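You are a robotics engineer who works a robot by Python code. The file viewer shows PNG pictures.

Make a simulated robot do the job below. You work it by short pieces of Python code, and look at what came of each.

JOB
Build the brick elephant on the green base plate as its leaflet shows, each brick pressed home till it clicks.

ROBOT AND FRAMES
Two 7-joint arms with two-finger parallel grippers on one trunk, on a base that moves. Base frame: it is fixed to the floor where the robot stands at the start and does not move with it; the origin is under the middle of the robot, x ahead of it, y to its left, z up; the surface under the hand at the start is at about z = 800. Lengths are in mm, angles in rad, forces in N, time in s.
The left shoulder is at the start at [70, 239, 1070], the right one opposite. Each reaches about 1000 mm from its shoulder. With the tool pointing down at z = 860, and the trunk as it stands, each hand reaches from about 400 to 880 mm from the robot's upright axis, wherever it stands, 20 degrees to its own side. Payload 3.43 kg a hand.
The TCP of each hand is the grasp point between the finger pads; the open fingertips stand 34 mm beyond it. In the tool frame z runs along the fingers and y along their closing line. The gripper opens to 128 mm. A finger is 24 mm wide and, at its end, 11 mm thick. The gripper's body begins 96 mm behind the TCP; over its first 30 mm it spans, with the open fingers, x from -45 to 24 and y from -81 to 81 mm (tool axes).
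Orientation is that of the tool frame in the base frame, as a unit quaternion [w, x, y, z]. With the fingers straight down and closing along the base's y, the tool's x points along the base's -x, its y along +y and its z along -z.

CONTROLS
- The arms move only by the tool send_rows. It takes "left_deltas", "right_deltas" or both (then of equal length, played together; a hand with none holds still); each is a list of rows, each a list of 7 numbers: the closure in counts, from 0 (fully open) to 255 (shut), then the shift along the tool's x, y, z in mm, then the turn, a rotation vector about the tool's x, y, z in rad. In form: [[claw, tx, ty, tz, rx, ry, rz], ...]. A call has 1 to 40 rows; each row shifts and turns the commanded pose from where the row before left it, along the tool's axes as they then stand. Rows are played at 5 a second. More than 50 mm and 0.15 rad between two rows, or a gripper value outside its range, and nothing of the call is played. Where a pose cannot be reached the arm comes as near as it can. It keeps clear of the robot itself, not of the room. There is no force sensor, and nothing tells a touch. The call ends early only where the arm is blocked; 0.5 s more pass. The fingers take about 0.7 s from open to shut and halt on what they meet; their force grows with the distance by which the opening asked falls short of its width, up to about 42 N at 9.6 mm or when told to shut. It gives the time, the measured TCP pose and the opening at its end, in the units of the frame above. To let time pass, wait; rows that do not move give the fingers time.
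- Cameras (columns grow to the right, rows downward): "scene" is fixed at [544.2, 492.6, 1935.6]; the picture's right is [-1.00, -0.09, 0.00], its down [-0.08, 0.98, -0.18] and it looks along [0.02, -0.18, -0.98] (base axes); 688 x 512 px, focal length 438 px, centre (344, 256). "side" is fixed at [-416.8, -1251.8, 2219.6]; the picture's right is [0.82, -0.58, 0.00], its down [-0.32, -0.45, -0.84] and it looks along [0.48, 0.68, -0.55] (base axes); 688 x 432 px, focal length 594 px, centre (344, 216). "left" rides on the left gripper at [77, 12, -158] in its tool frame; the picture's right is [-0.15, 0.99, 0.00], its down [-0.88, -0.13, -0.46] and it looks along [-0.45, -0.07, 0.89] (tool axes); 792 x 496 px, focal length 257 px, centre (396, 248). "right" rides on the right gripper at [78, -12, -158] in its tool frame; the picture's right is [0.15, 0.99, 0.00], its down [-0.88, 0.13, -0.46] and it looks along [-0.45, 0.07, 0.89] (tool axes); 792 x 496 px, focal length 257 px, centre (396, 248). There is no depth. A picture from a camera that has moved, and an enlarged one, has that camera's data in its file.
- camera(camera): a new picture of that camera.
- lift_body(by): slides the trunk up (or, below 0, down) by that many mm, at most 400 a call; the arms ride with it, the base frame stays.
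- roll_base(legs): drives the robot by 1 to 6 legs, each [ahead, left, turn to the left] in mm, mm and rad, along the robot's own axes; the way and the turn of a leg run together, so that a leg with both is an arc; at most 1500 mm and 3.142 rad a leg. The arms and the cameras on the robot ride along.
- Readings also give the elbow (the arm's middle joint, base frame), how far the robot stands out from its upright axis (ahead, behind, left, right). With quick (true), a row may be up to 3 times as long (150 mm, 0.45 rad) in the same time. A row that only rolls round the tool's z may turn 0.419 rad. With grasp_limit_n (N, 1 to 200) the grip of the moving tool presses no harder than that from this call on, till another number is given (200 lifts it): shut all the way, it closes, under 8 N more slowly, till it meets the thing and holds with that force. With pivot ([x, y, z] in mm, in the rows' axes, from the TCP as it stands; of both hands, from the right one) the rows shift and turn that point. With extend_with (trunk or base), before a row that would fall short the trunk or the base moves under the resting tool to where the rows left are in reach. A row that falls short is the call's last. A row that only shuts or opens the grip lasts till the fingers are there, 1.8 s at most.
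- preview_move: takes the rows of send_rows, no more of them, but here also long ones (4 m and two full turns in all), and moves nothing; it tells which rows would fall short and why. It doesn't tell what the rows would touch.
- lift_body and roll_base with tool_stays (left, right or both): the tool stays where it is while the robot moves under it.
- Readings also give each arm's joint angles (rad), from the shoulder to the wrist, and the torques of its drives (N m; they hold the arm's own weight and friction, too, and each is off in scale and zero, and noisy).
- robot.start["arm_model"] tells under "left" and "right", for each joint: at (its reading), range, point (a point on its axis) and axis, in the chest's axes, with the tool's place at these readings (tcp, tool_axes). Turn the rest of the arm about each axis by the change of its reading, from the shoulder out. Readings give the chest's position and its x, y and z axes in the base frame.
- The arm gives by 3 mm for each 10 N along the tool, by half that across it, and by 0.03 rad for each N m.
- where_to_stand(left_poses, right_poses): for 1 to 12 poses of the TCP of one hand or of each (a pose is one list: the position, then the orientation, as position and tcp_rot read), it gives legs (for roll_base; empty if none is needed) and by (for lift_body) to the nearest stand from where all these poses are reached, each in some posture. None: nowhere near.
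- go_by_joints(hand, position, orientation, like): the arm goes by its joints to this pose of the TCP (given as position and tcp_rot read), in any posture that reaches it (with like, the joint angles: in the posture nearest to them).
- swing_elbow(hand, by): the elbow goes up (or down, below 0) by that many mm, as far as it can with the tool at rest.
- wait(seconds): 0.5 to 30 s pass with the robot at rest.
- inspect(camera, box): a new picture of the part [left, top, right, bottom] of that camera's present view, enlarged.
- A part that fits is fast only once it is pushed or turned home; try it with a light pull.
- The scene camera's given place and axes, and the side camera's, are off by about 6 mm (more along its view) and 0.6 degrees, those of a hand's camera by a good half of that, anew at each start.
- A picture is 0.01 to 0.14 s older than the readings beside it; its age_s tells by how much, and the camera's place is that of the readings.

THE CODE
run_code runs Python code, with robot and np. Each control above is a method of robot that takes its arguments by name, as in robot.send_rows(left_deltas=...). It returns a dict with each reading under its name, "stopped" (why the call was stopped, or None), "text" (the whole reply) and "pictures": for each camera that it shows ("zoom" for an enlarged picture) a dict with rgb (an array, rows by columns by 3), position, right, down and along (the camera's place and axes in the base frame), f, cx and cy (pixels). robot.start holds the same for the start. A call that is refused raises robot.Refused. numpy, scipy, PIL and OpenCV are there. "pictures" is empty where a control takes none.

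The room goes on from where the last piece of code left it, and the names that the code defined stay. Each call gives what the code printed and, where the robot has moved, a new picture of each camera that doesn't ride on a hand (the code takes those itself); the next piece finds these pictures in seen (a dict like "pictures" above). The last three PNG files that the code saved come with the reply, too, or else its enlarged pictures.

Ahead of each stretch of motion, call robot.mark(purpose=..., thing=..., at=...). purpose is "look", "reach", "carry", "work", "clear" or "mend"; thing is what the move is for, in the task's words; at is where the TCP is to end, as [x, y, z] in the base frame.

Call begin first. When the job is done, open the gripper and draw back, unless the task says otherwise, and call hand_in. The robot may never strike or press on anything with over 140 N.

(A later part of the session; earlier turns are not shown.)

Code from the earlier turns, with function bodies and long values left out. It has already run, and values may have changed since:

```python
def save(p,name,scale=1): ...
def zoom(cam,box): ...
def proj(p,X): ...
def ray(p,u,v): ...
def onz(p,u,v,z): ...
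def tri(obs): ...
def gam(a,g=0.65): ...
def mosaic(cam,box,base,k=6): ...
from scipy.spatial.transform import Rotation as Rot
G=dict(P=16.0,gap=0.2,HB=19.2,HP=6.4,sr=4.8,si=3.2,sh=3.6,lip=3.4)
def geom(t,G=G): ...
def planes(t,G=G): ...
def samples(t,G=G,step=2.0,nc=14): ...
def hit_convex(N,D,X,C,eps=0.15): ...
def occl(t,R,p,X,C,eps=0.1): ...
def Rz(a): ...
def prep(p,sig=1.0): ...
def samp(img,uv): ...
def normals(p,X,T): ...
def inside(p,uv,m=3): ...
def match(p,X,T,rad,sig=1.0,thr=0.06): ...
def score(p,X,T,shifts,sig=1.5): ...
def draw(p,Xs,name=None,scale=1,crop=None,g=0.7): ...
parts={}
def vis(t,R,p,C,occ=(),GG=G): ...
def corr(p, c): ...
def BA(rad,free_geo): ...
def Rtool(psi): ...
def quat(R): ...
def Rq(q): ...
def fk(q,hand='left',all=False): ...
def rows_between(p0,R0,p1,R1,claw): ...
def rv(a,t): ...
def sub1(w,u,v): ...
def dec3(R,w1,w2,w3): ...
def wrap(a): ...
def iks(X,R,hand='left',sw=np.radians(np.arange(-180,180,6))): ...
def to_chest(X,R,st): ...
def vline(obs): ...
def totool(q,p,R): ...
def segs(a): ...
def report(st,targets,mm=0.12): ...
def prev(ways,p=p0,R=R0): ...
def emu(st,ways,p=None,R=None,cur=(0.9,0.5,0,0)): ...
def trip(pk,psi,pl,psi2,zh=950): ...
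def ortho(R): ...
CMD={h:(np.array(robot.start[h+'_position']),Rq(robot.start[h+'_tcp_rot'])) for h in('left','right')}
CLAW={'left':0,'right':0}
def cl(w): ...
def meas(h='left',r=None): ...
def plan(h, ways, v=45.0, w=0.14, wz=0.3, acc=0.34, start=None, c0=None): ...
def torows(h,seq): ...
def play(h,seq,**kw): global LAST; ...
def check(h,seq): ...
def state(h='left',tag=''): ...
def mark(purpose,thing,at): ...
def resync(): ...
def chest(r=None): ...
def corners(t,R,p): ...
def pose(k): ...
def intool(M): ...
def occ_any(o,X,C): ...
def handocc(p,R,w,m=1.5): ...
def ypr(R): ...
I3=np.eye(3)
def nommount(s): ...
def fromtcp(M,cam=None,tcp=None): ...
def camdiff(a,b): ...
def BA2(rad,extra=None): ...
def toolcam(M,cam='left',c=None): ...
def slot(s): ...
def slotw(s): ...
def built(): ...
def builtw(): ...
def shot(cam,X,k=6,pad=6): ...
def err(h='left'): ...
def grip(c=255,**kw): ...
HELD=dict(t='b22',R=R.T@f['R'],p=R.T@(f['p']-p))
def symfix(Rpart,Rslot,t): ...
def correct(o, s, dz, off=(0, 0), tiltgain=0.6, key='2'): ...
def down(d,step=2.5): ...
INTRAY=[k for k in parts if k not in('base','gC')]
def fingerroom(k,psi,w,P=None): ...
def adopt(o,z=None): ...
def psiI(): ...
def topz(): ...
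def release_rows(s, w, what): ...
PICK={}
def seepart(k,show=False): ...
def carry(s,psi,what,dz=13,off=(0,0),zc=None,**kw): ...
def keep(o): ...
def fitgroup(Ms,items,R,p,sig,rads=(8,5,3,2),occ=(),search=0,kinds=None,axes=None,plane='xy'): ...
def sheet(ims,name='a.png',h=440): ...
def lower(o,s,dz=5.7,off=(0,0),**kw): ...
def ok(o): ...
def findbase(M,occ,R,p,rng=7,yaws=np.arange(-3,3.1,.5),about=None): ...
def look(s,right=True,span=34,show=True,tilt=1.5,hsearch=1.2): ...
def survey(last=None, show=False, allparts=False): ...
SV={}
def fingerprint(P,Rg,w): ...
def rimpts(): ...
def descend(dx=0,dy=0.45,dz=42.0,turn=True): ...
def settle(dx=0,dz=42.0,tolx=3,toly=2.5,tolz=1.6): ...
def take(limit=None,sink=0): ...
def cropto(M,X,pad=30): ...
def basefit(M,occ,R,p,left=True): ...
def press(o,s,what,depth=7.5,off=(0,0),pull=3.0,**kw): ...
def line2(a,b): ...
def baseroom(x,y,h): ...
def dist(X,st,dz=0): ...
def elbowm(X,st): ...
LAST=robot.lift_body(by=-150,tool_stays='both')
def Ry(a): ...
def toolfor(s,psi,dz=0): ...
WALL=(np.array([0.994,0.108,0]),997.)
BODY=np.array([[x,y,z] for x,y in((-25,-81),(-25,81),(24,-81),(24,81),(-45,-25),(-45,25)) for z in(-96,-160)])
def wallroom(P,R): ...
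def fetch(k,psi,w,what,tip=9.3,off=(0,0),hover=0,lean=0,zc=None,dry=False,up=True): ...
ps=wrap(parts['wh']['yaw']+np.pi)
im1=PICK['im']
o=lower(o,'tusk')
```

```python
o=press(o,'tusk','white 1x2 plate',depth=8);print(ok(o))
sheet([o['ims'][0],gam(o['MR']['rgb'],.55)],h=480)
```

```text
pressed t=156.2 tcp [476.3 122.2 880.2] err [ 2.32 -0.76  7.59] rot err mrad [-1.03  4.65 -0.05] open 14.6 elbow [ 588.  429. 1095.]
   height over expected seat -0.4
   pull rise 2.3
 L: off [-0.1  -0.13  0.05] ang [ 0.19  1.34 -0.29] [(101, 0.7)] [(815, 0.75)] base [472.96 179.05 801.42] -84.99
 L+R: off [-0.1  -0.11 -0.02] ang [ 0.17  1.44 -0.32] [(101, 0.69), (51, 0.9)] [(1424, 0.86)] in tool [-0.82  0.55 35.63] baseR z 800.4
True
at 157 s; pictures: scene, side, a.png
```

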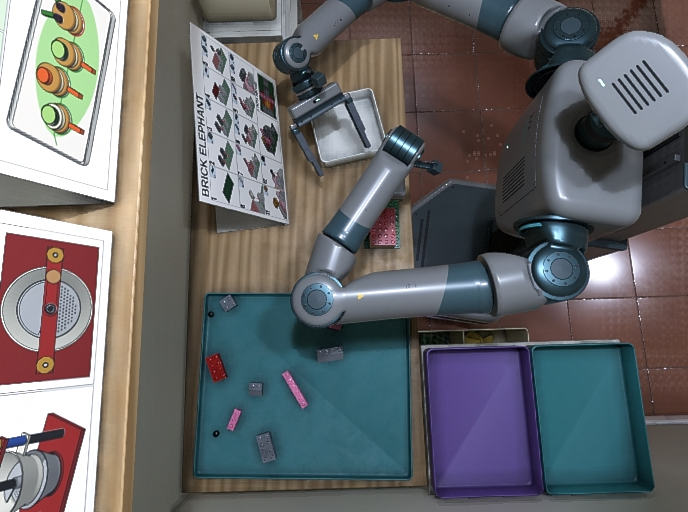

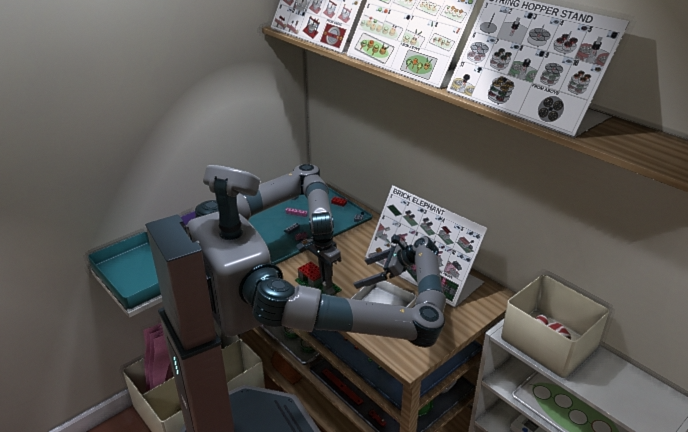

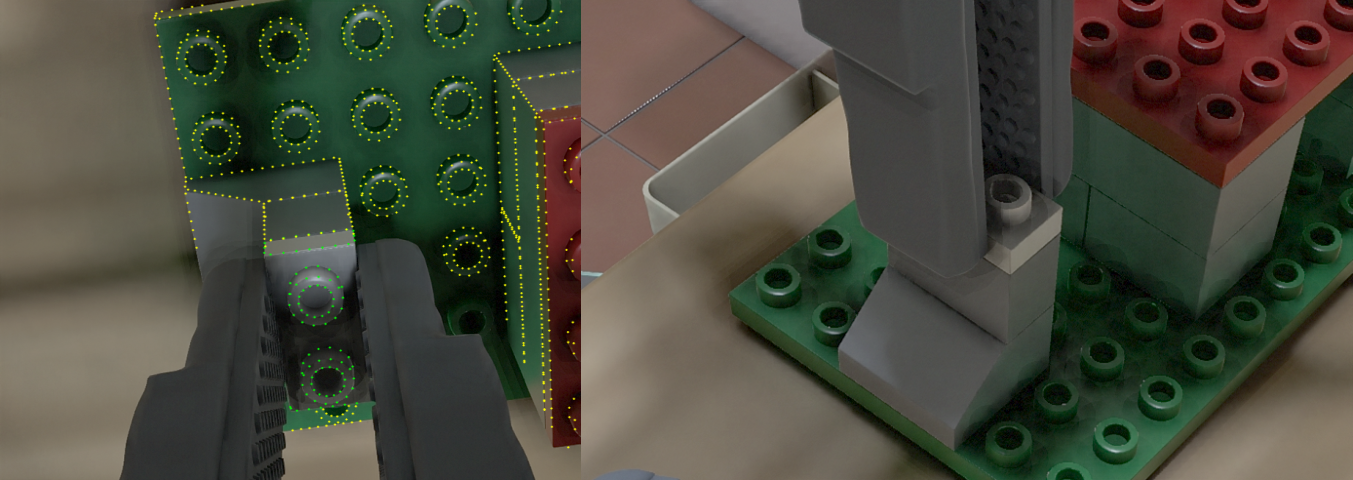

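```python
def pick(k,psi,w,what,last,dz=42.0,off=(0,0),hover=0,lean=0,**kw):
    d,a=fetch(k,psi,w,what,tip=dz-34+1.5,off=off,hover=hover,lean=lean,**kw)
    if last: survey(last)
    assert PICK['f']['info'][0][1]>.6,'part fit'
    if hover: d,a=descend(dx=-off[0],dz=dz)
    d,a=settle(dx=-off[0],dz=dz);take()
def place(s,psi,what,depth,off=(0,0),off2=(0,0),span=34,dz=13,**kw):
    global o
    o=carry(s,psi,what,off=off,span=span,dz=dz,**kw);assert o['good'] and np.abs(o['d'][:2]-off).max()<5,'hover'
    o=lower(o,s,off=off2,span=span);assert o['good'] and np.abs(o['d'][:2]).max()<1.5,'low'
    o=press(o,s,what,depth=depth,span=span);print(ok(o));sheet([o['ims'][0],gam(o['MR']['rgb'],.55)],h=460)
release_rows('tusk',25,'white 1x2 plate')
pick('pk2',wrap(parts['pk2']['yaw']),30,'pink 1x3 brick','tusk',off=(7,0),hover=22)
place('ear1',psiI(),'pink 1x3 brick',8)
```

```text
room {} wall 47.0 rows 18 every row is in reach tool z [ 0.  0. -1.]
at pk2 t=163.4 tcp [796.4 702.3 868.5] err [ 1.76 -0.83 -0.38] rot err mrad [ 1.18 -1.61 -0.56] open 29.2 elbow [ 456.  667. 1099.]
pk2 seen [794.13 710.01 803.97] [(229, 0.83)] in tool [-6.57  4.57 64.53] yaw off 0.22
 survey: base [473.11 180.65 799.88] [-85.1   -0.     0.12] [(2823, 0.8)] moved [0.15 1.6 ] -0.11
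    tusk dz 0.07 tilt [0.25 0.03] [(148, 0.96)]
pk2 seen [795.19 711.41 804.78] [(228, 0.93)] in tool [-7.32  0.44 43.42] yaw off 0.24
opening 14.3
hover t=170.3 tcp [489.8 188.7 904.4] err [ 0.71 -0.9  -1.16] rot err mrad [5.82 4.25 0.54] open 14.2 elbow [ 563.  513. 1110.]
 L: off [ 0.24  0.16 10.98] ang [-0.43  0.32 -0.2 ] [(161, 0.84)] [(1016, 0.87)] base [473.38 180.24 798.94] -84.97
 L+R: off [ 0.2   0.03 11.43] ang [-0.38  0.29 -0.18] [(159, 0.8), (102, 0.89)] [(1408, 0.82)] in tool [-7.26  0.49 42.86] baseR z 799.8
 L: off [-1.07  0.98  5.41] ang [ 0.01 -0.14  0.01] [(160, 0.82)] [(962, 0.88)] base [473.51 178.66 799.31] -85.06
 L+R: off [-1.11  0.89  5.79] ang [ 0.08 -0.13  0.1 ] [(159, 0.79), (103, 0.92)] [(1439, 0.81)] in tool [-7.26  0.5  42.85] baseR z 799.9
pressed t=173.4 tcp [488.2 188.3 893.5] err [ 0.06 -0.42  7.47] rot err mrad [ 5.   -1.79  1.28] open 14.2 elbow [ 565.  514. 1100.]
   height over expected seat -0.5
   pull rise 2.5
 L: off [ 0.02  0.21 -0.26] ang [-0.04  0.01  0.12] [(160, 0.79)] [(891, 0.88)] base [472.46 179.41 801.89] -84.91
 L+R: off [-0.06  0.02  0.14] ang [0.05 0.12 0.08] [(150, 0.81), (103, 0.87)] [(1438, 0.82)] in tool [-7.18  0.58 42.87] baseR z 801.1
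True
at 175 s; pictures: scene, side, a.png
```

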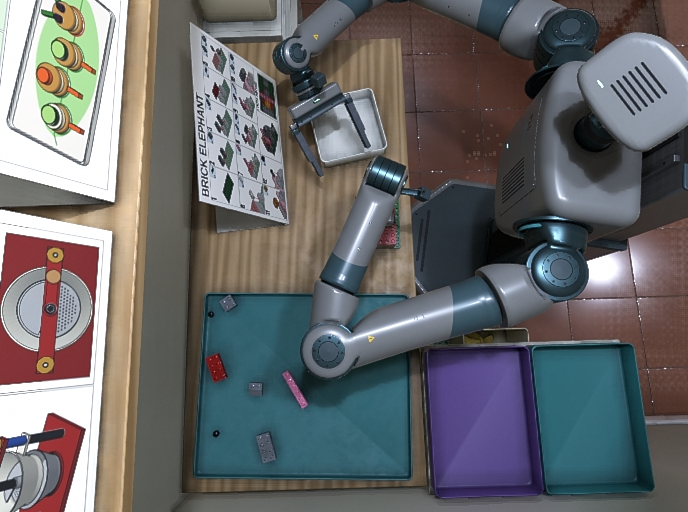

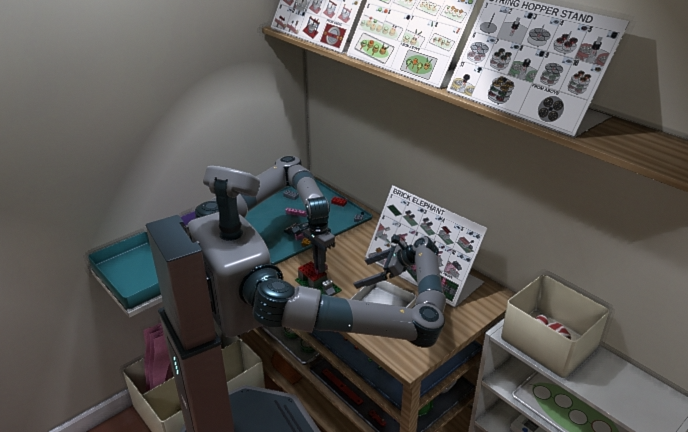

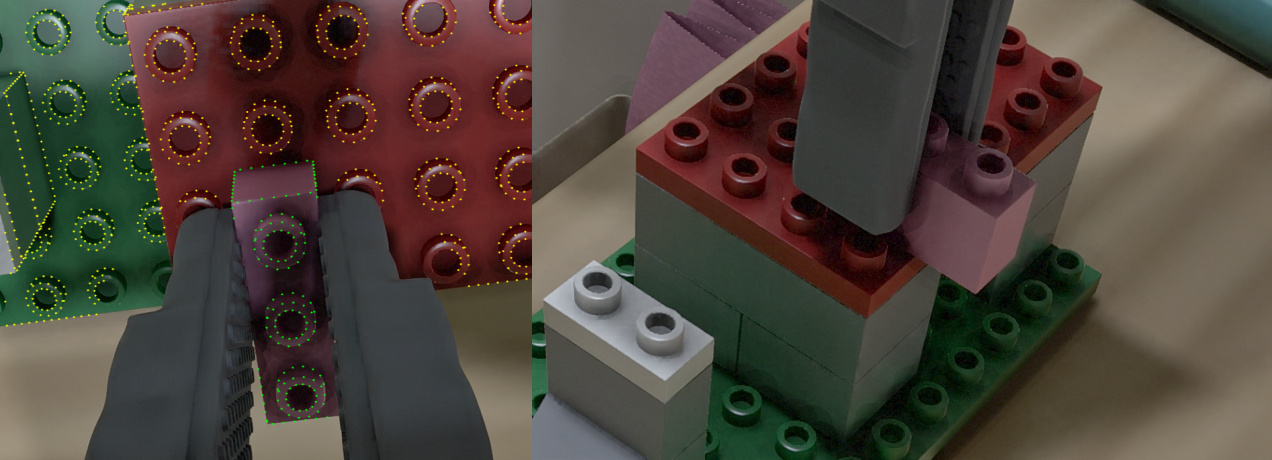

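```python
for k in INTRAY:
    u=np.clip((parts[k]['p'][0]-520)/320,0,1);parts[k]['p'][:2]+=[-0.7-2.8*u,0.6]
release_rows('ear1',25,'pink 1x3 brick')
pick('pk1',wrap(parts['pk1']['yaw']+np.pi),27,'pink 1x3 brick','ear1',off=(-7,0),hover=22)
place('ear2',psiI(),'pink 1x3 brick',8,off=(0,-3.5),off2=(0,-0.6))
```

```text
room {'or': 5.5} wall 309.3 rows 10 every row is in reach tool z [ 0.  0. -1.]
at pk1 t=178.9 tcp [588.4 463.5 868.7] err [ 2.43 -1.32 -0.18] rot err mrad [-1.99  0.2  -0.23] open 27.4 elbow [ 372.  727. 1094.]
pk1 seen [579.67 465.21 804.51] [(228, 0.93)] in tool [ 8.91  0.1  64.19] yaw off 0.11
 survey: base [472.92 180.64 799.79] [-84.92  -0.09   0.02] [(2760, 0.8)] moved [0.45 1.23] -0.01
    ear1 dz 0.11 tilt [0.16 0.2 ] [(212, 0.93)]
pk1 seen [579.95 465.29 804.09] [(228, 0.92)] in tool [ 5.92  0.21 41.82] yaw off 0.16
opening 14.3
hover t=184.5 tcp [452.8 186.2 901.6] err [ 2.05 -0.05 -2.36] rot err mrad [ 1.91  2.09 -0.56] open 14.3 elbow [ 571.  499. 1110.]
 L: off [-1.12 -2.17  9.53] ang [0.13 0.14 0.  ] [(172, 0.83)] [(1196, 0.79)] base [473.57 179.65 799.15] -85.02
 L+R: off [-1.1  -2.22  9.64] ang [ 0.06  0.13 -0.1 ] [(172, 0.84), (67, 0.9)] [(1314, 0.82)] in tool [ 5.86  0.57 41.54] baseR z 798.9
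 L: off [ 0.25 -0.64  6.13] ang [-0.06  0.21  0.02] [(172, 0.81)] [(1190, 0.79)] base [472.12 179.66 799.88] -85.04
 L+R: off [ 0.16 -0.61  6.15] ang [0.12 0.3  0.1 ] [(172, 0.8), (64, 0.91)] [(1322, 0.83)] in tool [ 5.8   0.62 41.61] baseR z 798.9
pressed t=187.5 tcp [454.7 185.3 891.7] err [ 1.72 -0.26  5.83] rot err mrad [3.23 1.22 2.52] open 14.3 elbow [ 572.  500. 1103.]
   height over expected seat -2.2
   pull rise 2.5
 L: off [ 0.06 -0.12 -0.04] ang [-0.04  0.16  0.13] [(172, 0.82)] [(1131, 0.78)] base [472.42 179.9  801.22] -85.07
 L+R: off [ 0.05 -0.11 -0.03] ang [-0.04  0.17  0.15] [(172, 0.81), (59, 0.85)] [(1366, 0.82)] in tool [ 5.8   0.56 41.68] baseR z 800.0
True
at 189 s; pictures: scene, side, a.png
```

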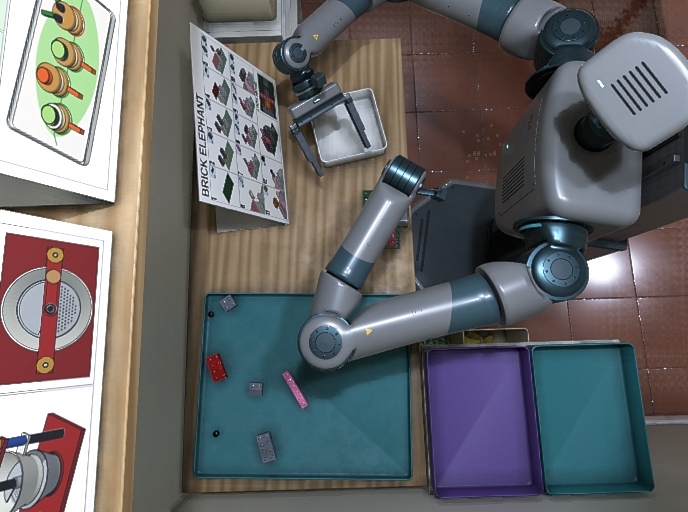

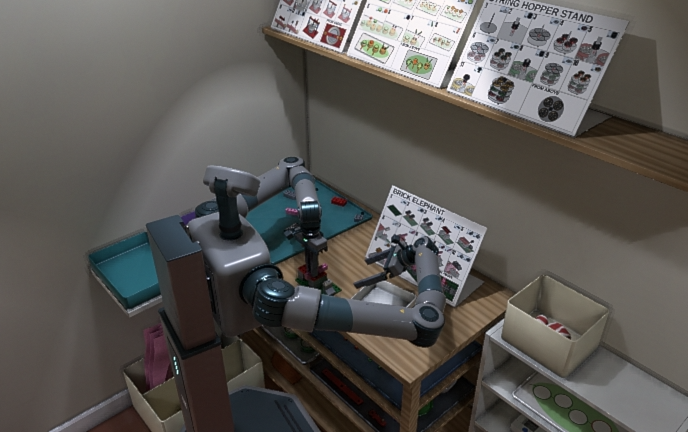

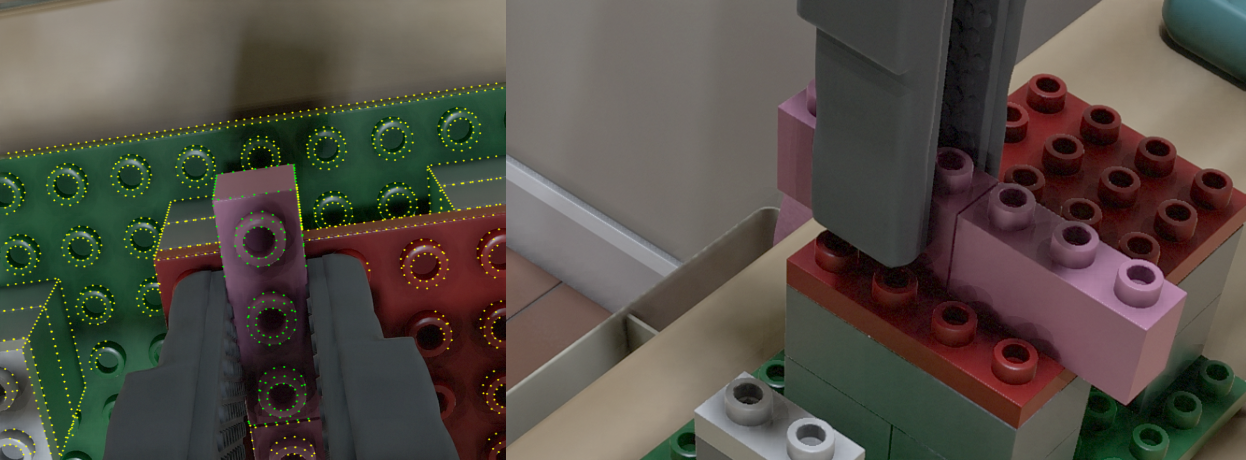

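```python
BODY=np.vstack([BODY,[[104,y,z] for y in(-14,34) for z in(-135,-190)]])
WALL2=(np.array([-0.115,0.993,0]),791.)
def wallroom(P,R): return round(float(min(W[1]-max(((BODY@R.T+P)@W[0]).max(),(P-236*R[:,2])@W[0]+55) for W in(WALL,WALL2))),1)
f=SV['f'];M=SV['M'];t,Ri,pi=slot('trunk1');Rw=f['R']@Ri;pw=f['R']@pi+f['p']
xs=np.linspace(-12,12,25);img=prep(M,1.0)
hs=np.arange(-2,9,.2);pr=np.array([samp(img,proj(M,np.c_[xs,np.full(25,15.8),np.full(25,h)]@Rw.T+pw)).mean((0,1)) for h in hs]);g=np.abs(np.gradient(pr));print([(round(hs[i],1),round(g[i],2)) for i in range(1,len(hs)-1) if g[i]>g[i-1] and g[i]>g[i+1] and g[i]>.02])
release_rows('ear2',25,'pink 1x3 brick')
ps=wrap(parts['s4']['yaw']-np.pi/2)
pick('s4',ps,78,'grey 2x4 slope brick','ear2',off=(-2,0),hover=0)
o=carry('rump',psiI()-np.pi/2,'grey 2x4 slope brick',span=44);print(LAST['left_joint angles'])
```

```text
[(np.float64(-0.0), np.float32(0.25)), (np.float64(6.8), np.float32(0.44))]
room {} wall 216.1 rows 14 every row is in reach tool z [ 0.  0. -1.]
at s4 t=193.5 tcp [580.8 538.  846.7] err [ 3.1  -0.16 -0.18] rot err mrad [ 0.31 -2.81  1.62] open 77.7 elbow [ 315.  752. 1095.]
s4 seen [579.42 538.27 804.27] [(310, 0.78)] in tool [ 0.58 -1.4  42.43] yaw off -0.10
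 survey: base [472.36 181.25 799.33] [-84.98  -0.08   0.  ] [(2818, 0.8)] moved [-0.06  1.36] 0.09
    ear2 dz 0.09 tilt [-0.01  0.34] [(196, 0.92)]
opening 62.2
hover t=198.3 tcp [467.4 244.6 903.5] err [ 1.04  0.21 -1.06] rot err mrad [ 2.7   2.95 -4.22] open 62.2 elbow [ 535.  571. 1098.]
 L: off [-1.94 -0.3   9.93] ang [-0.5   1.   -0.38] [(277, 0.69)] [(673, 0.88)] base [473.64 180.05 799.46] -84.93
 L+R: off [-1.99  0.07 10.15] ang [-0.31  0.82  0.13] [(278, 0.62), (240, 0.5)] [(1007, 0.84)] in tool [ 0.95  0.69 42.62] baseR z 798.4
[1.499, 0.695, -1.393, 2.508, 1.644, -1.696, 0.398]
at 198 s; pictures: scene, side, a.png
```

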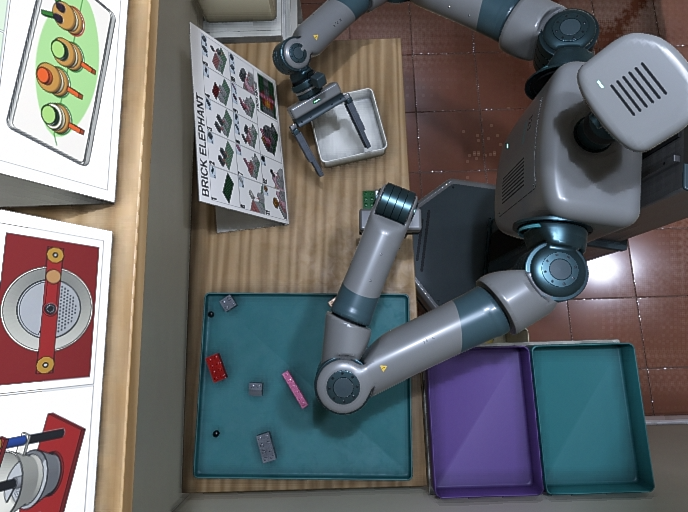

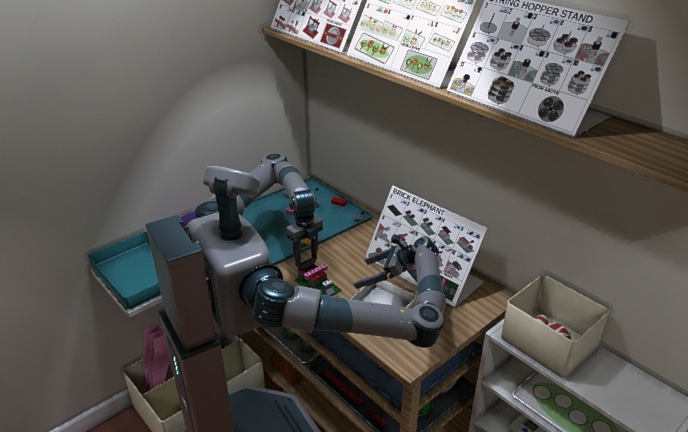

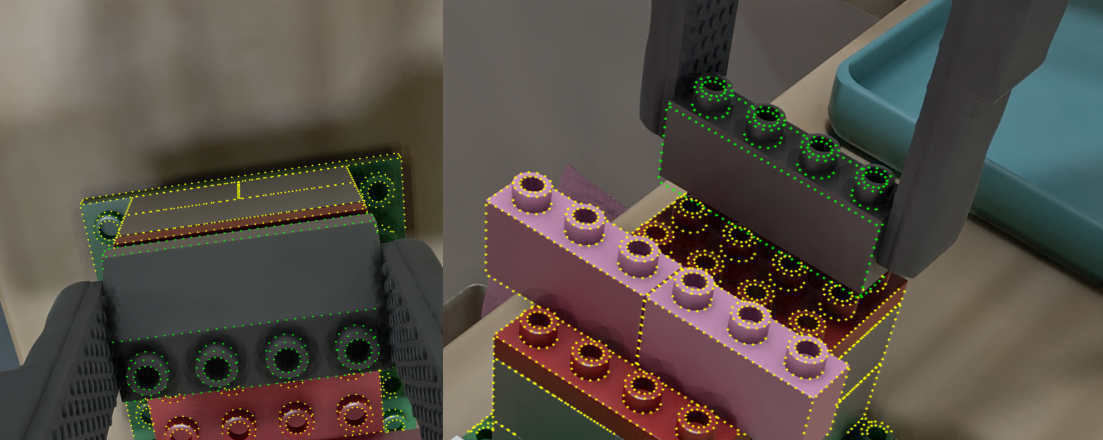

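```python
G['lip']=6.8
o=look('rump',span=44,hsearch=2);keep(o)
Ps,R1=correct(o,'rump',0)
print(check('left',[(Ps+[0,0,z],R1,255) for z in(9,7,5.7,3,0,-3,-6,-9,-12)]),LAST['chest position'])
```

```text
L: off [-1.97 -0.19 10.03] ang [-0.38  0.63 -0.05] [(277, 0.77)] [(690, 0.88)] base [473.64 180.06 799.46] -84.93
 L+R: off [-2.18 -0.03 11.03] ang [-0.36 -0.09  0.02] [(278, 0.73), (239, 0.85)] [(1077, 0.83)] in tool [ 1.13  0.58 41.73] baseR z 798.3
every row is in reach [85.6, 113.8, 1116.3]
at 198 s; pictures: scene, side, a.png
```

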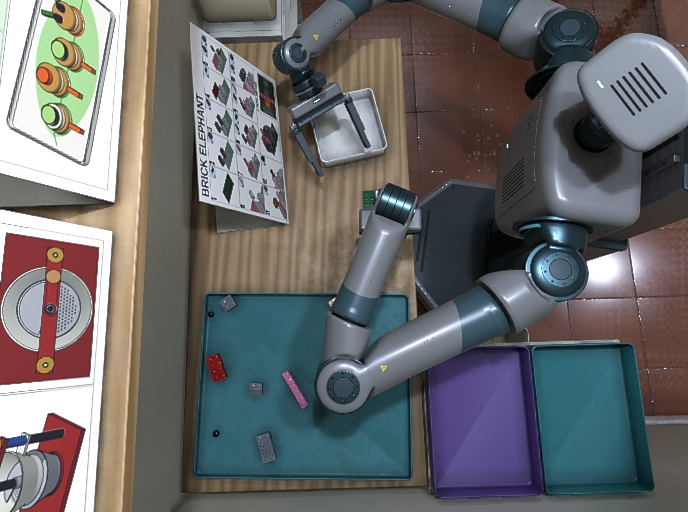

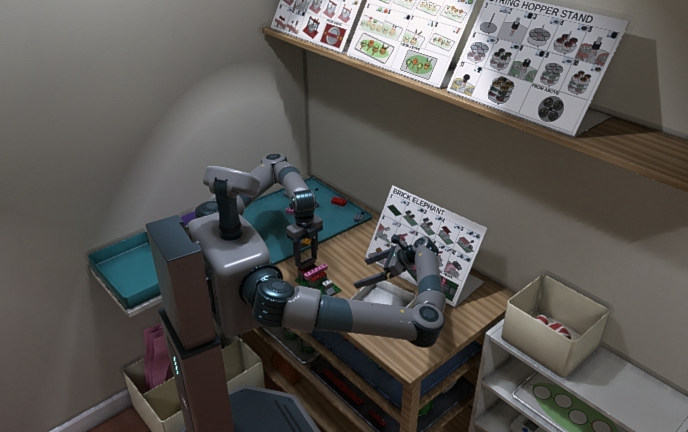

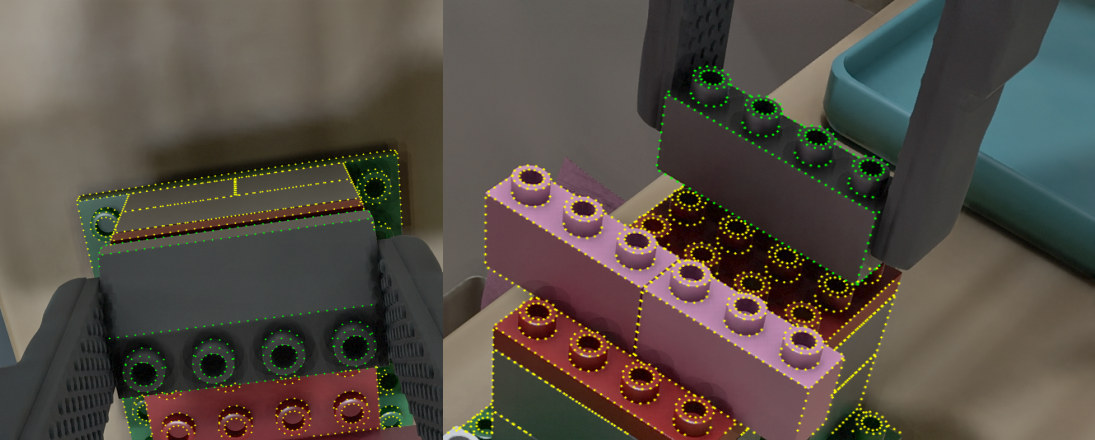

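```python
o=lower(o,'rump',span=44);assert o['good'] and np.abs(o['d'][:2]).max()<1.5
o=press(o,'rump','grey 2x4 slope brick',depth=12,span=44);print(ok(o),LAST['left_joint angles']);sheet([o['ims'][0],gam(o['MR']['rgb'],.55)],h=460)
```

```text
L: off [-0.18 -0.01  5.44] ang [ 0.1   0.18 -0.09] [(277, 0.78)] [(699, 0.86)] base [474.36 179.64 799.69] -84.93
 L+R: off [-0.26  0.05  5.81] ang [ 0.12 -0.13 -0.05] [(277, 0.74), (239, 0.81)] [(920, 0.86)] in tool [ 1.13  0.57 41.72] baseR z 798.4
pressed t=201.6 tcp [468.2 243.6 892.7] err [ 1.64  1.66 11.28] rot err mrad [0.4  1.23 1.51] open 62.2 elbow [ 535.  570. 1086.]
   height over expected seat -0.7
   pull rise 1.6
 L: off [ 0.26  0.09 -0.08] ang [-0.02 -0.24  0.11] [(277, 0.79)] [(724, 0.85)] base [474.32 180.39 800.78] -84.85
 L+R: off [0.22 0.09 0.14] ang [-0.02 -0.49  0.14] [(277, 0.76), (226, 0.77)] [(932, 0.87)] in tool [ 1.01  0.54 41.82] baseR z 798.6
True [1.48, 0.689, -1.405, 2.505, 1.616, -1.695, 0.407]
at 203 s; pictures: scene, side, a.png
```

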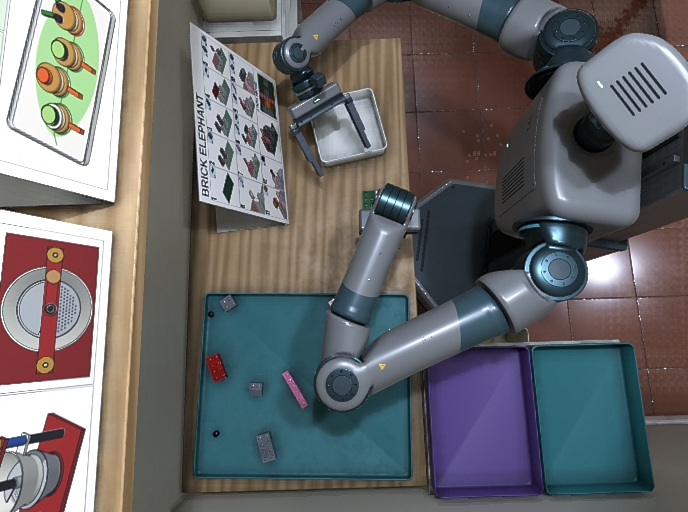

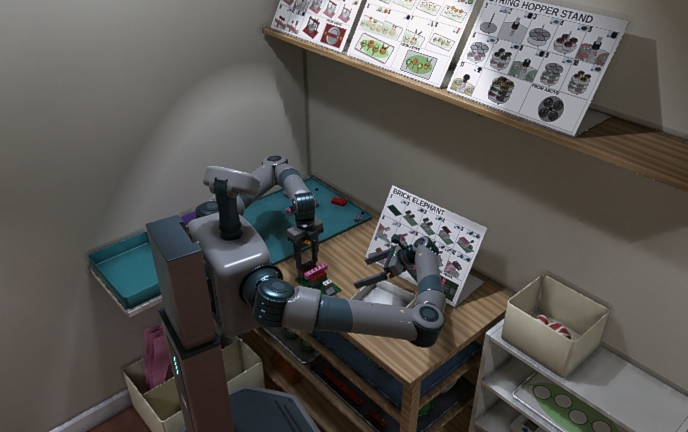

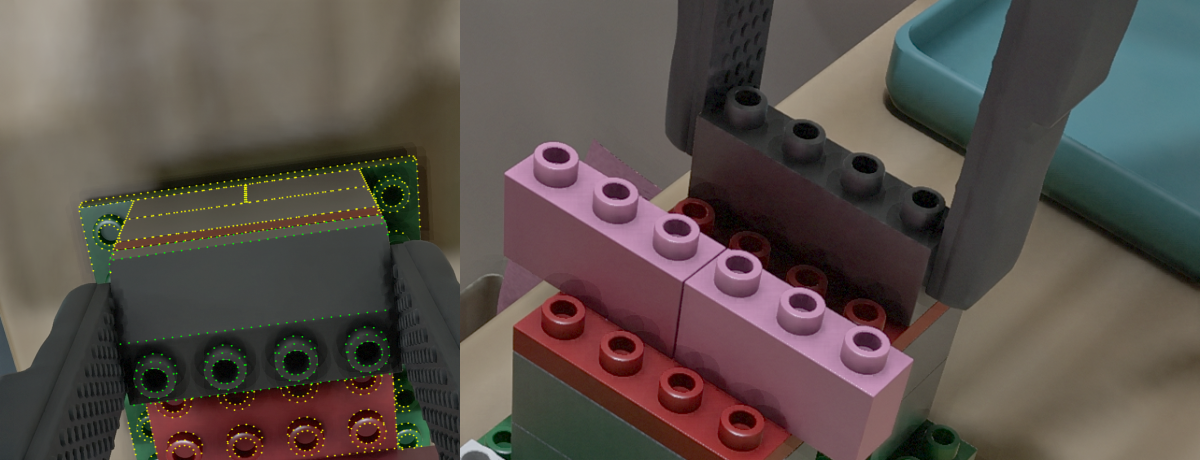

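```python
release_rows('rump',74,'grey 2x4 slope brick')
ps=wrap(parts['L3']['yaw']-np.pi)
pick('L3',ps,44,'grey 2x4 brick','rump',dz=42.5,hover=22,lean=-8)
place('head',psiI()-np.pi/2,'grey 2x4 brick',10,off=(3.5,0),off2=(0.6,0),span=40)
```

```text
room {} wall 25.2 rows 17 every row is in reach tool z [-0.05  0.13 -0.99]
at L3 t=208.7 tcp [715.4 762.4 868.3] err [ 3.17 -0.46 -0.75] rot err mrad [-0.5   3.15 -2.66] open 44.4 elbow [ 383.  719. 1101.]
L3 seen [712.26 766.39 803.54] [(415, 0.84)] in tool [-4.23 -1.23 64.81] yaw off 0.18
 survey: base [474.89 180.95 798.72] [-84.82  -0.16   0.06] [(2762, 0.83)] moved [0.57 0.56] 0.03
    rump dz 0.11 tilt [0.06 0.33] [(267, 0.89)]
L3 seen [711.39 766.16 803.91] [(413, 0.82)] in tool [-0.5   1.23 42.43] yaw off 0.19
opening 30.5
hover t=216.1 tcp [478.9 142.  903.1] err [ 0.77  1.79 -1.13] rot err mrad [ 0.49  3.89 -3.55] open 30.5 elbow [ 592.  430. 1138.]
 L: off [ 1.45  0.75 11.2 ] ang [-0.34  0.45 -0.13] [(375, 0.67)] [(951, 0.72)] base [474.8  180.58 798.75] -84.70
 L+R: off [ 1.6   0.97 10.73] ang [-0.04  0.12  0.1 ] [(375, 0.63), (226, 0.78)] [(1566, 0.85)] in tool [-0.78  0.71 42.71] baseR z 799.2
 L: off [0.93 0.46 6.22] ang [-0.31  0.39 -0.03] [(376, 0.7)] [(922, 0.68)] base [474.63 180.5  798.38] -84.71
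 L+R: off [0.98 0.53 5.88] ang [-0.21  0.31 -0.04] [(375, 0.67), (225, 0.8)] [(1495, 0.85)] in tool [-0.68  0.6  42.66] baseR z 799.2
pressed t=219.1 tcp [478.  141.6 891. ] err [ 1.5  -0.5   7.68] rot err mrad [ 3.31  1.47 -5.21] open 30.5 elbow [ 591.  430. 1130.]
   height over expected seat -2.3
   pull rise 2.6
 L: off [ 0.19 -0.11 -0.14] ang [-0.08  0.05  0.1 ] [(356, 0.69)] [(910, 0.64)] base [474.16 180.11 800.17] -84.91
 L+R: off [ 0.14  0.01 -0.09] ang [0.09 0.11 0.23] [(352, 0.66), (227, 0.84)] [(1457, 0.87)] in tool [-0.71  0.68 42.53] baseR z 801.3
True
at 220 s; pictures: scene, side, a.png
```

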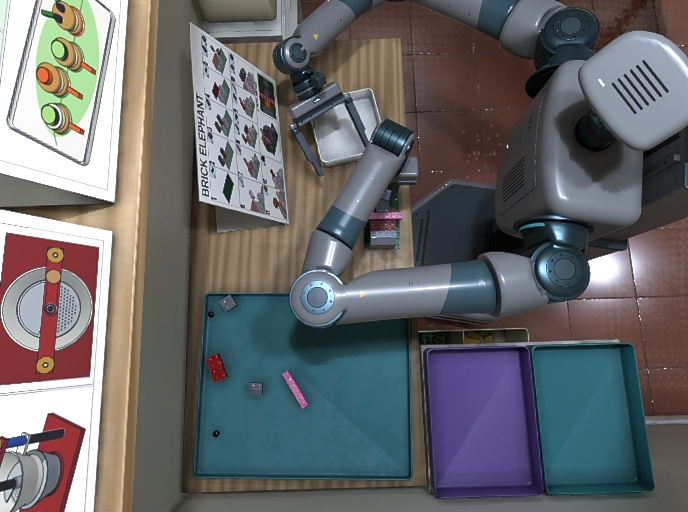

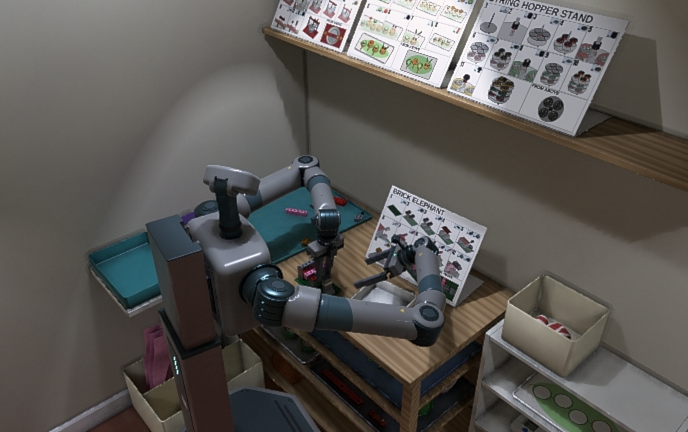

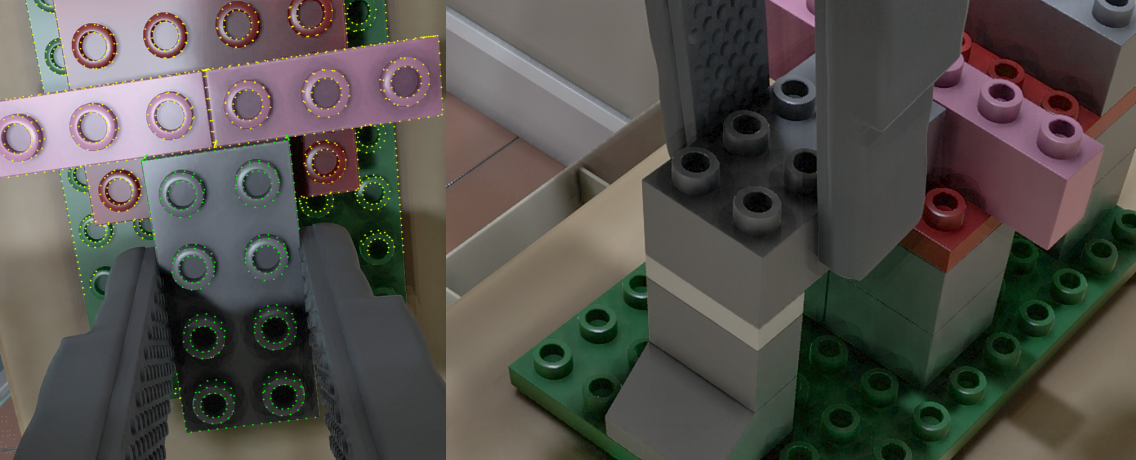

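```python
release_rows('head',40,'grey 2x4 brick')
ps=wrap(parts['red']['yaw']-np.pi/2)
pick('red',ps,76,'red 2x4 brick','head',dz=42.5,hover=22)
o=carry('back',psiI()-np.pi/2,'red 2x4 brick',span=44,dz=32)
assert o['good'] and np.abs(o['d'][:2]).max()<5
o=lower(o,'back',dz=21.2,span=44)
```

```text
room {'rim1': 4.7} wall 30.1 rows 18 every row is in reach tool z [ 0.  0. -1.]
at red t=226.2 tcp [855.3 594.4 869.6] err [2.4  1.11 0.22] rot err mrad [-0.47  1.94 -5.62] open 75.1 elbow [ 513.  606. 1112.]
red seen [854.69 594.69 804.27] [(429, 0.92)] in tool [ 0.29  0.5  65.34] yaw off 0.36
 survey: base [473.46 180.42 799.17] [-84.95  -0.1    0.04] [(2824, 0.85)] moved [-0.7   0.31] -0.04
    head dz -0.04 tilt [0.07 0.01] [(442, 0.97)]
red seen [855.69 593.95 804.  ] [(429, 0.93)] in tool [-1.51  0.25 42.29] yaw off -0.17
opening 62.1
hover t=233.4 tcp [471.8 215.4 922.9] err [ 1.74  1.64 -0.52] rot err mrad [1.23 4.3  3.77] open 62.1 elbow [ 552.  541. 1143.]
 L: off [-0.68  0.49 29.53] ang [ 0.06 -0.27  0.01] [(400, 0.86)] [(1258, 0.83)] base [474.58 181.69 799.82] -84.88
 L+R: off [-0.85  0.5  30.1 ] ang [ 0.04 -0.42 -0.11] [(400, 0.86), (360, 0.82)] [(1511, 0.83)] in tool [-1.33  0.55 41.66] baseR z 798.4
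 L: off [-0.39 -0.4  19.86] ang [-0.48 -0.36  0.01] [(401, 0.85)] [(1137, 0.82)] base [473.71 180.99 798.66] -84.87
 L+R: off [-0.51 -0.4  20.37] ang [-0.51 -0.55 -0.12] [(400, 0.77), (358, 0.85)] [(1389, 0.84)] in tool [-1.43  0.53 41.72] baseR z 798.5
at 235 s; pictures: scene, side, a.png
```

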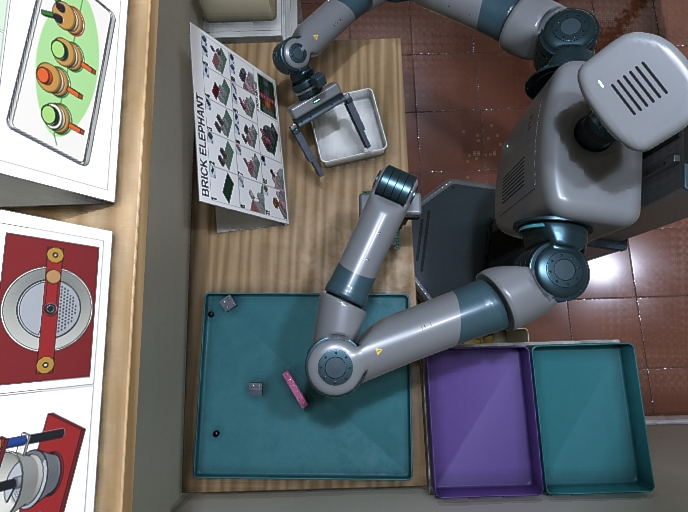

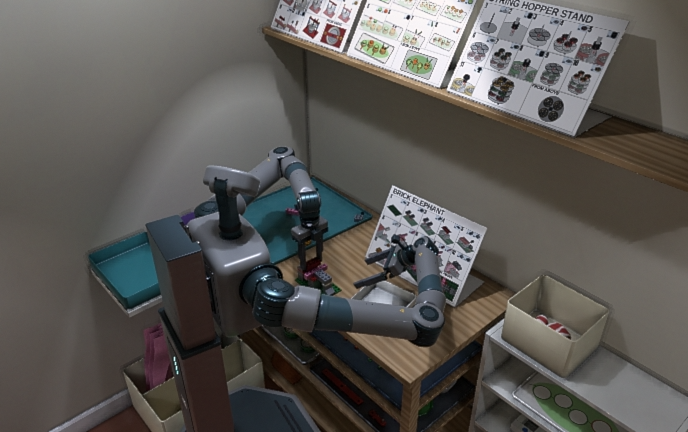

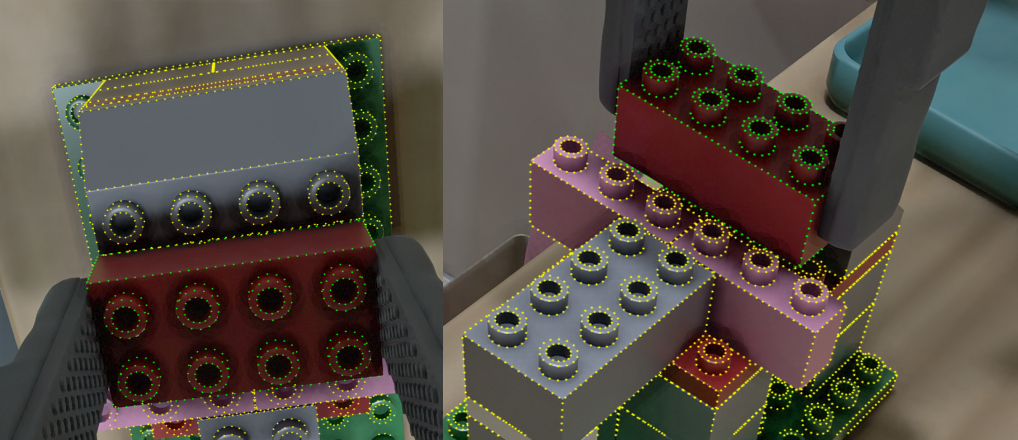

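```python
P1,R1=correct(o,'back',20.4,tiltgain=0);pc,Rc=CMD['left'];R1=Rz(np.radians(-0.12))@R1
play('left',[(P1,R1,255),(P1-[0,0,1],R1,255),(P1-[0,0,2.5],R1,255),(P1-[0,0,4],R1,255)]);state()
o=look('back',span=44);keep(o)
```

```text
t=235.7 tcp [471.1 213.1 908.6] err [ 1.07  0.86 -1.95] rot err mrad [-0.22 -0.47 -5.12] open 62.1 elbow [ 555.  539. 1135.]
 L: off [ 0.34 -0.   16.28] ang [-0.1  -1.06 -0.04] [(401, 0.79)] [(1116, 0.86)] base [474.18 180.14 798.5 ] -85.05
 L+R: off [-0.3   0.19 17.06] ang [ 0.07 -0.36  0.3 ] [(400, 0.8), (325, 0.91)] [(1279, 0.87)] in tool [-1.33  0.52 41.68] baseR z 798.4
at 236 s; pictures: scene, side, a.png
```

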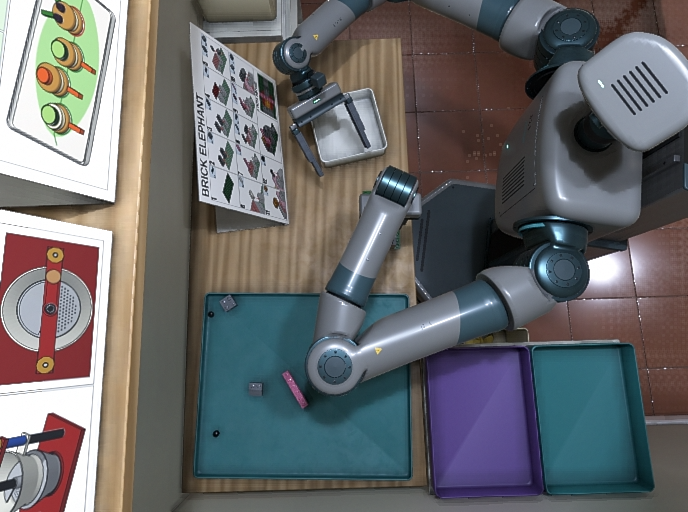

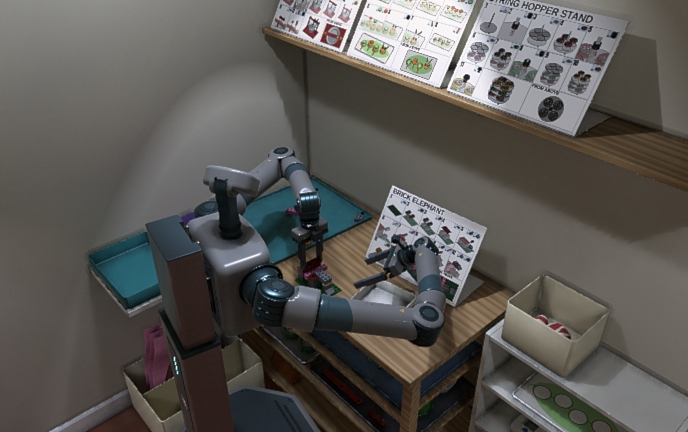

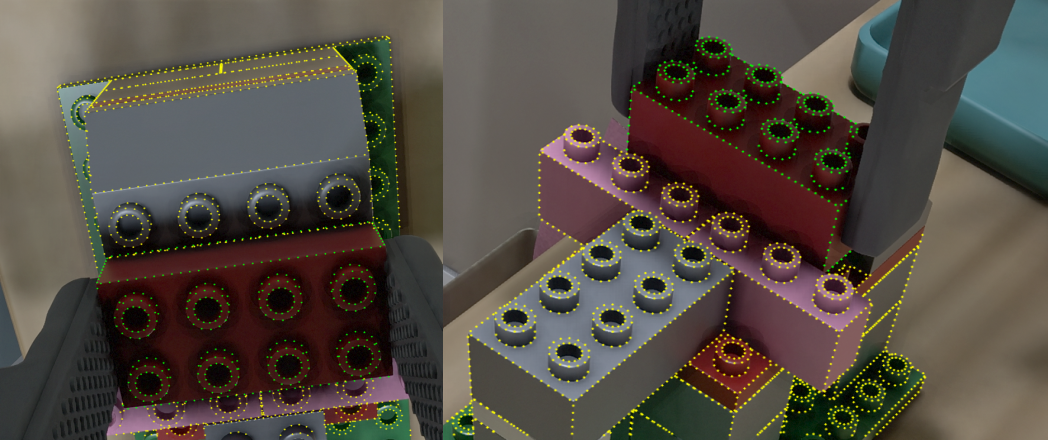

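```python
o=lower(o,'back',span=44);assert o['good'] and np.abs(o['d'][:2]).max()<1.5 and o['d'][2]<7.5
o=press(o,'back','red 2x4 brick',depth=13,span=44);print(ok(o));sheet([o['ims'][0],gam(o['MR']['rgb'],.55)],h=460)
```

```text
L: off [0.05 0.2  4.91] ang [0.03 0.17 0.29] [(357, 0.85)] [(1092, 0.81)] base [473.7  180.41 798.66] -85.04
 L+R: off [-0.08  0.18  5.04] ang [-0.01  0.38  0.19] [(359, 0.85), (308, 0.84)] [(1361, 0.86)] in tool [-1.24  0.46 41.65] baseR z 798.4
pressed t=239.0 tcp [471.3 213.  891.1] err [1.51 1.23 9.94] rot err mrad [ 1.85 -0.83 -2.62] open 62.1 elbow [ 552.  537. 1118.]
   height over expected seat -3.1
   pull rise 3.6
 L: off [ 0.72 -0.07  0.02] ang [-0.03 -1.34 -0.06] [(355, 0.61)] [(1088, 0.85)] base [473.37 181.07 801.58] -85.02
 L+R: off [-0.1  -0.02 -0.03] ang [-0.03  0.49  0.02] [(352, 0.78), (293, 0.94)] [(1440, 0.88)] in tool [-1.17  0.51 41.66] baseR z 801.4
True
at 240 s; pictures: scene, side, a.png
```

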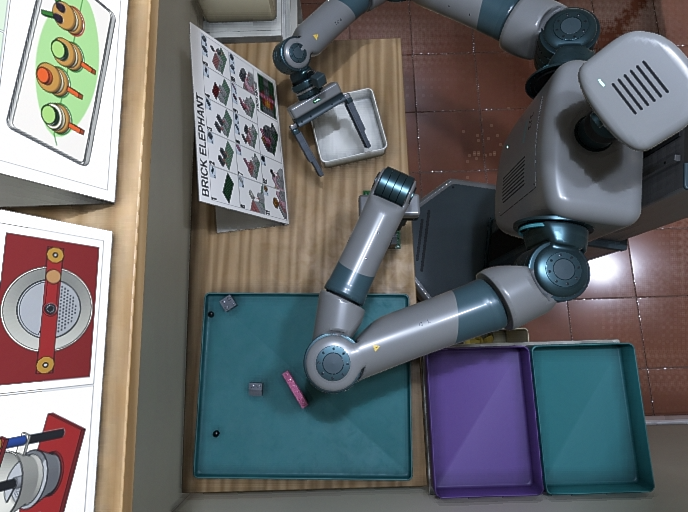

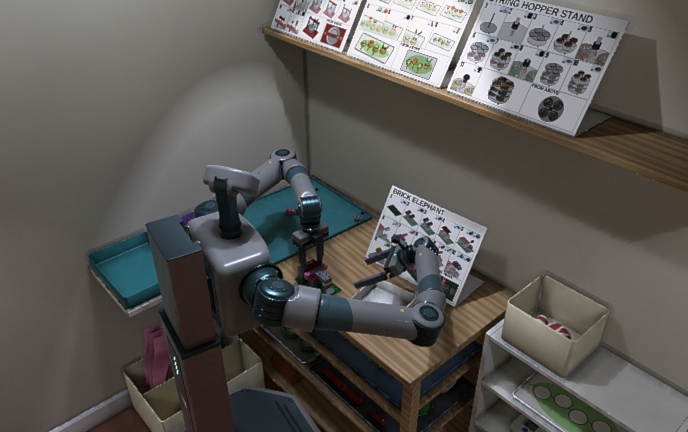

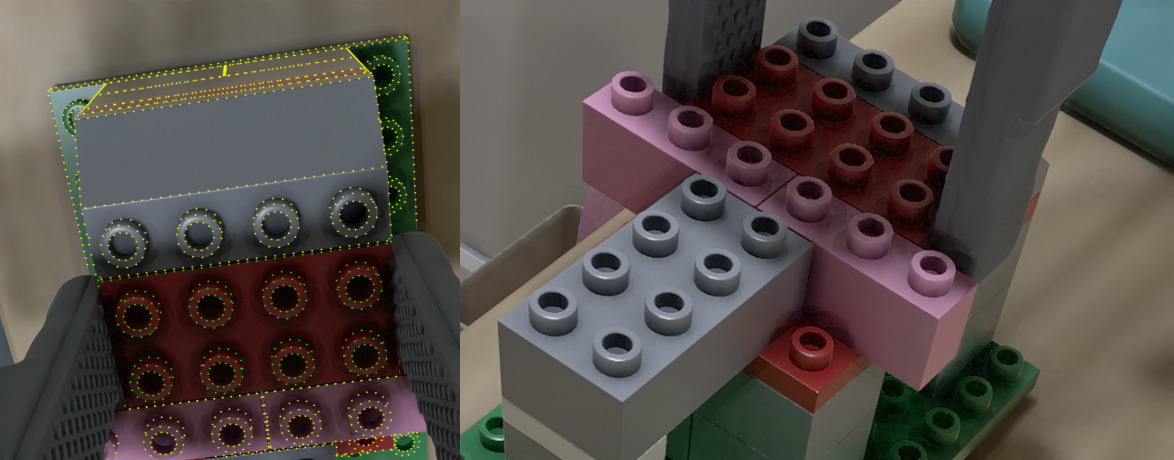

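```python
release_rows('back',72,'red 2x4 brick')
pick('pk6',wrap(parts['pk6']['yaw']-np.pi),30,'pink 1x6 brick','back',dz=42.5,hover=0)
place('ears',psiI(),'pink 1x6 brick',12,span=44)
```

```text
room {} wall 135.1 rows 14 every row is in reach tool z [ 0.  0. -1.]
at pk6 t=245.3 tcp [657.4 630.3 847. ] err [ 2.2   1.58 -0.38] rot err mrad [ 4.47 -0.01 -5.7 ] open 30.5 elbow [ 334.  744. 1105.]
pk6 seen [656.06 628.39 804.61] [(405, 0.81)] in tool [-0.9  -2.32 42.38] yaw off 0.36
 survey: base [473.23 180.51 800.09] [-85.04  -0.08   0.02] [(3023, 0.87)] moved [-0.14 -0.56] -0.02
    back dz -0.06 tilt [-0.04  0.3 ] [(359, 0.92)]
pk6 seen [656.85 628.06 803.47] [(407, 0.87)] in tool [ 0.34  0.02 41.83] yaw off -0.15
opening 14.2
hover t=251.1 tcp [473.2 189.3 920.9] err [ 0.28  1.24 -2.27] rot err mrad [ 0.    0.   -2.57] open 14.2 elbow [ 565.  513. 1159.]
 L: off [-2.21  0.3   9.72] ang [-0.36  0.11  0.19] [(320, 0.81)] [(1556, 0.8)] base [473.32 179.68 799.19] -84.95
 L+R: off [-2.24  0.46  9.54] ang [-0.31  0.18  0.19] [(321, 0.77), (235, 0.86)] [(1426, 0.83)] in tool [ 0.04  0.62 41.77] baseR z 797.9
 L: off [0.75 0.34 5.85] ang [-0.31  0.15  0.23] [(321, 0.83)] [(1613, 0.8)] base [472.74 179.65 799.39] -84.98
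 L+R: off [0.73 0.44 5.75] ang [-0.28  0.19  0.2 ] [(321, 0.8), (234, 0.85)] [(1338, 0.85)] in tool [ 0.07  0.6  41.77] baseR z 797.8
pressed t=254.3 tcp [473.2 189.  910.2] err [1.   2.45 8.62] rot err mrad [ 3.85  2.23 -4.98] open 14.2 elbow [ 564.  512. 1152.]
   height over expected seat -3.4
   pull rise 4.6
 L: off [-0.12 -0.3   0.39] ang [ 0.12  0.1  -0.18] [(321, 0.83)] [(1562, 0.77)] base [473.37 179.75 802.51] -84.99
 L+R: off [-0.15 -0.01  0.18] ang [0.18 0.15 0.1 ] [(321, 0.76), (237, 0.82)] [(1374, 0.85)] in tool [ 0.02  0.6  41.69] baseR z 801.4
True
at 256 s; pictures: scene, side, a.png
```

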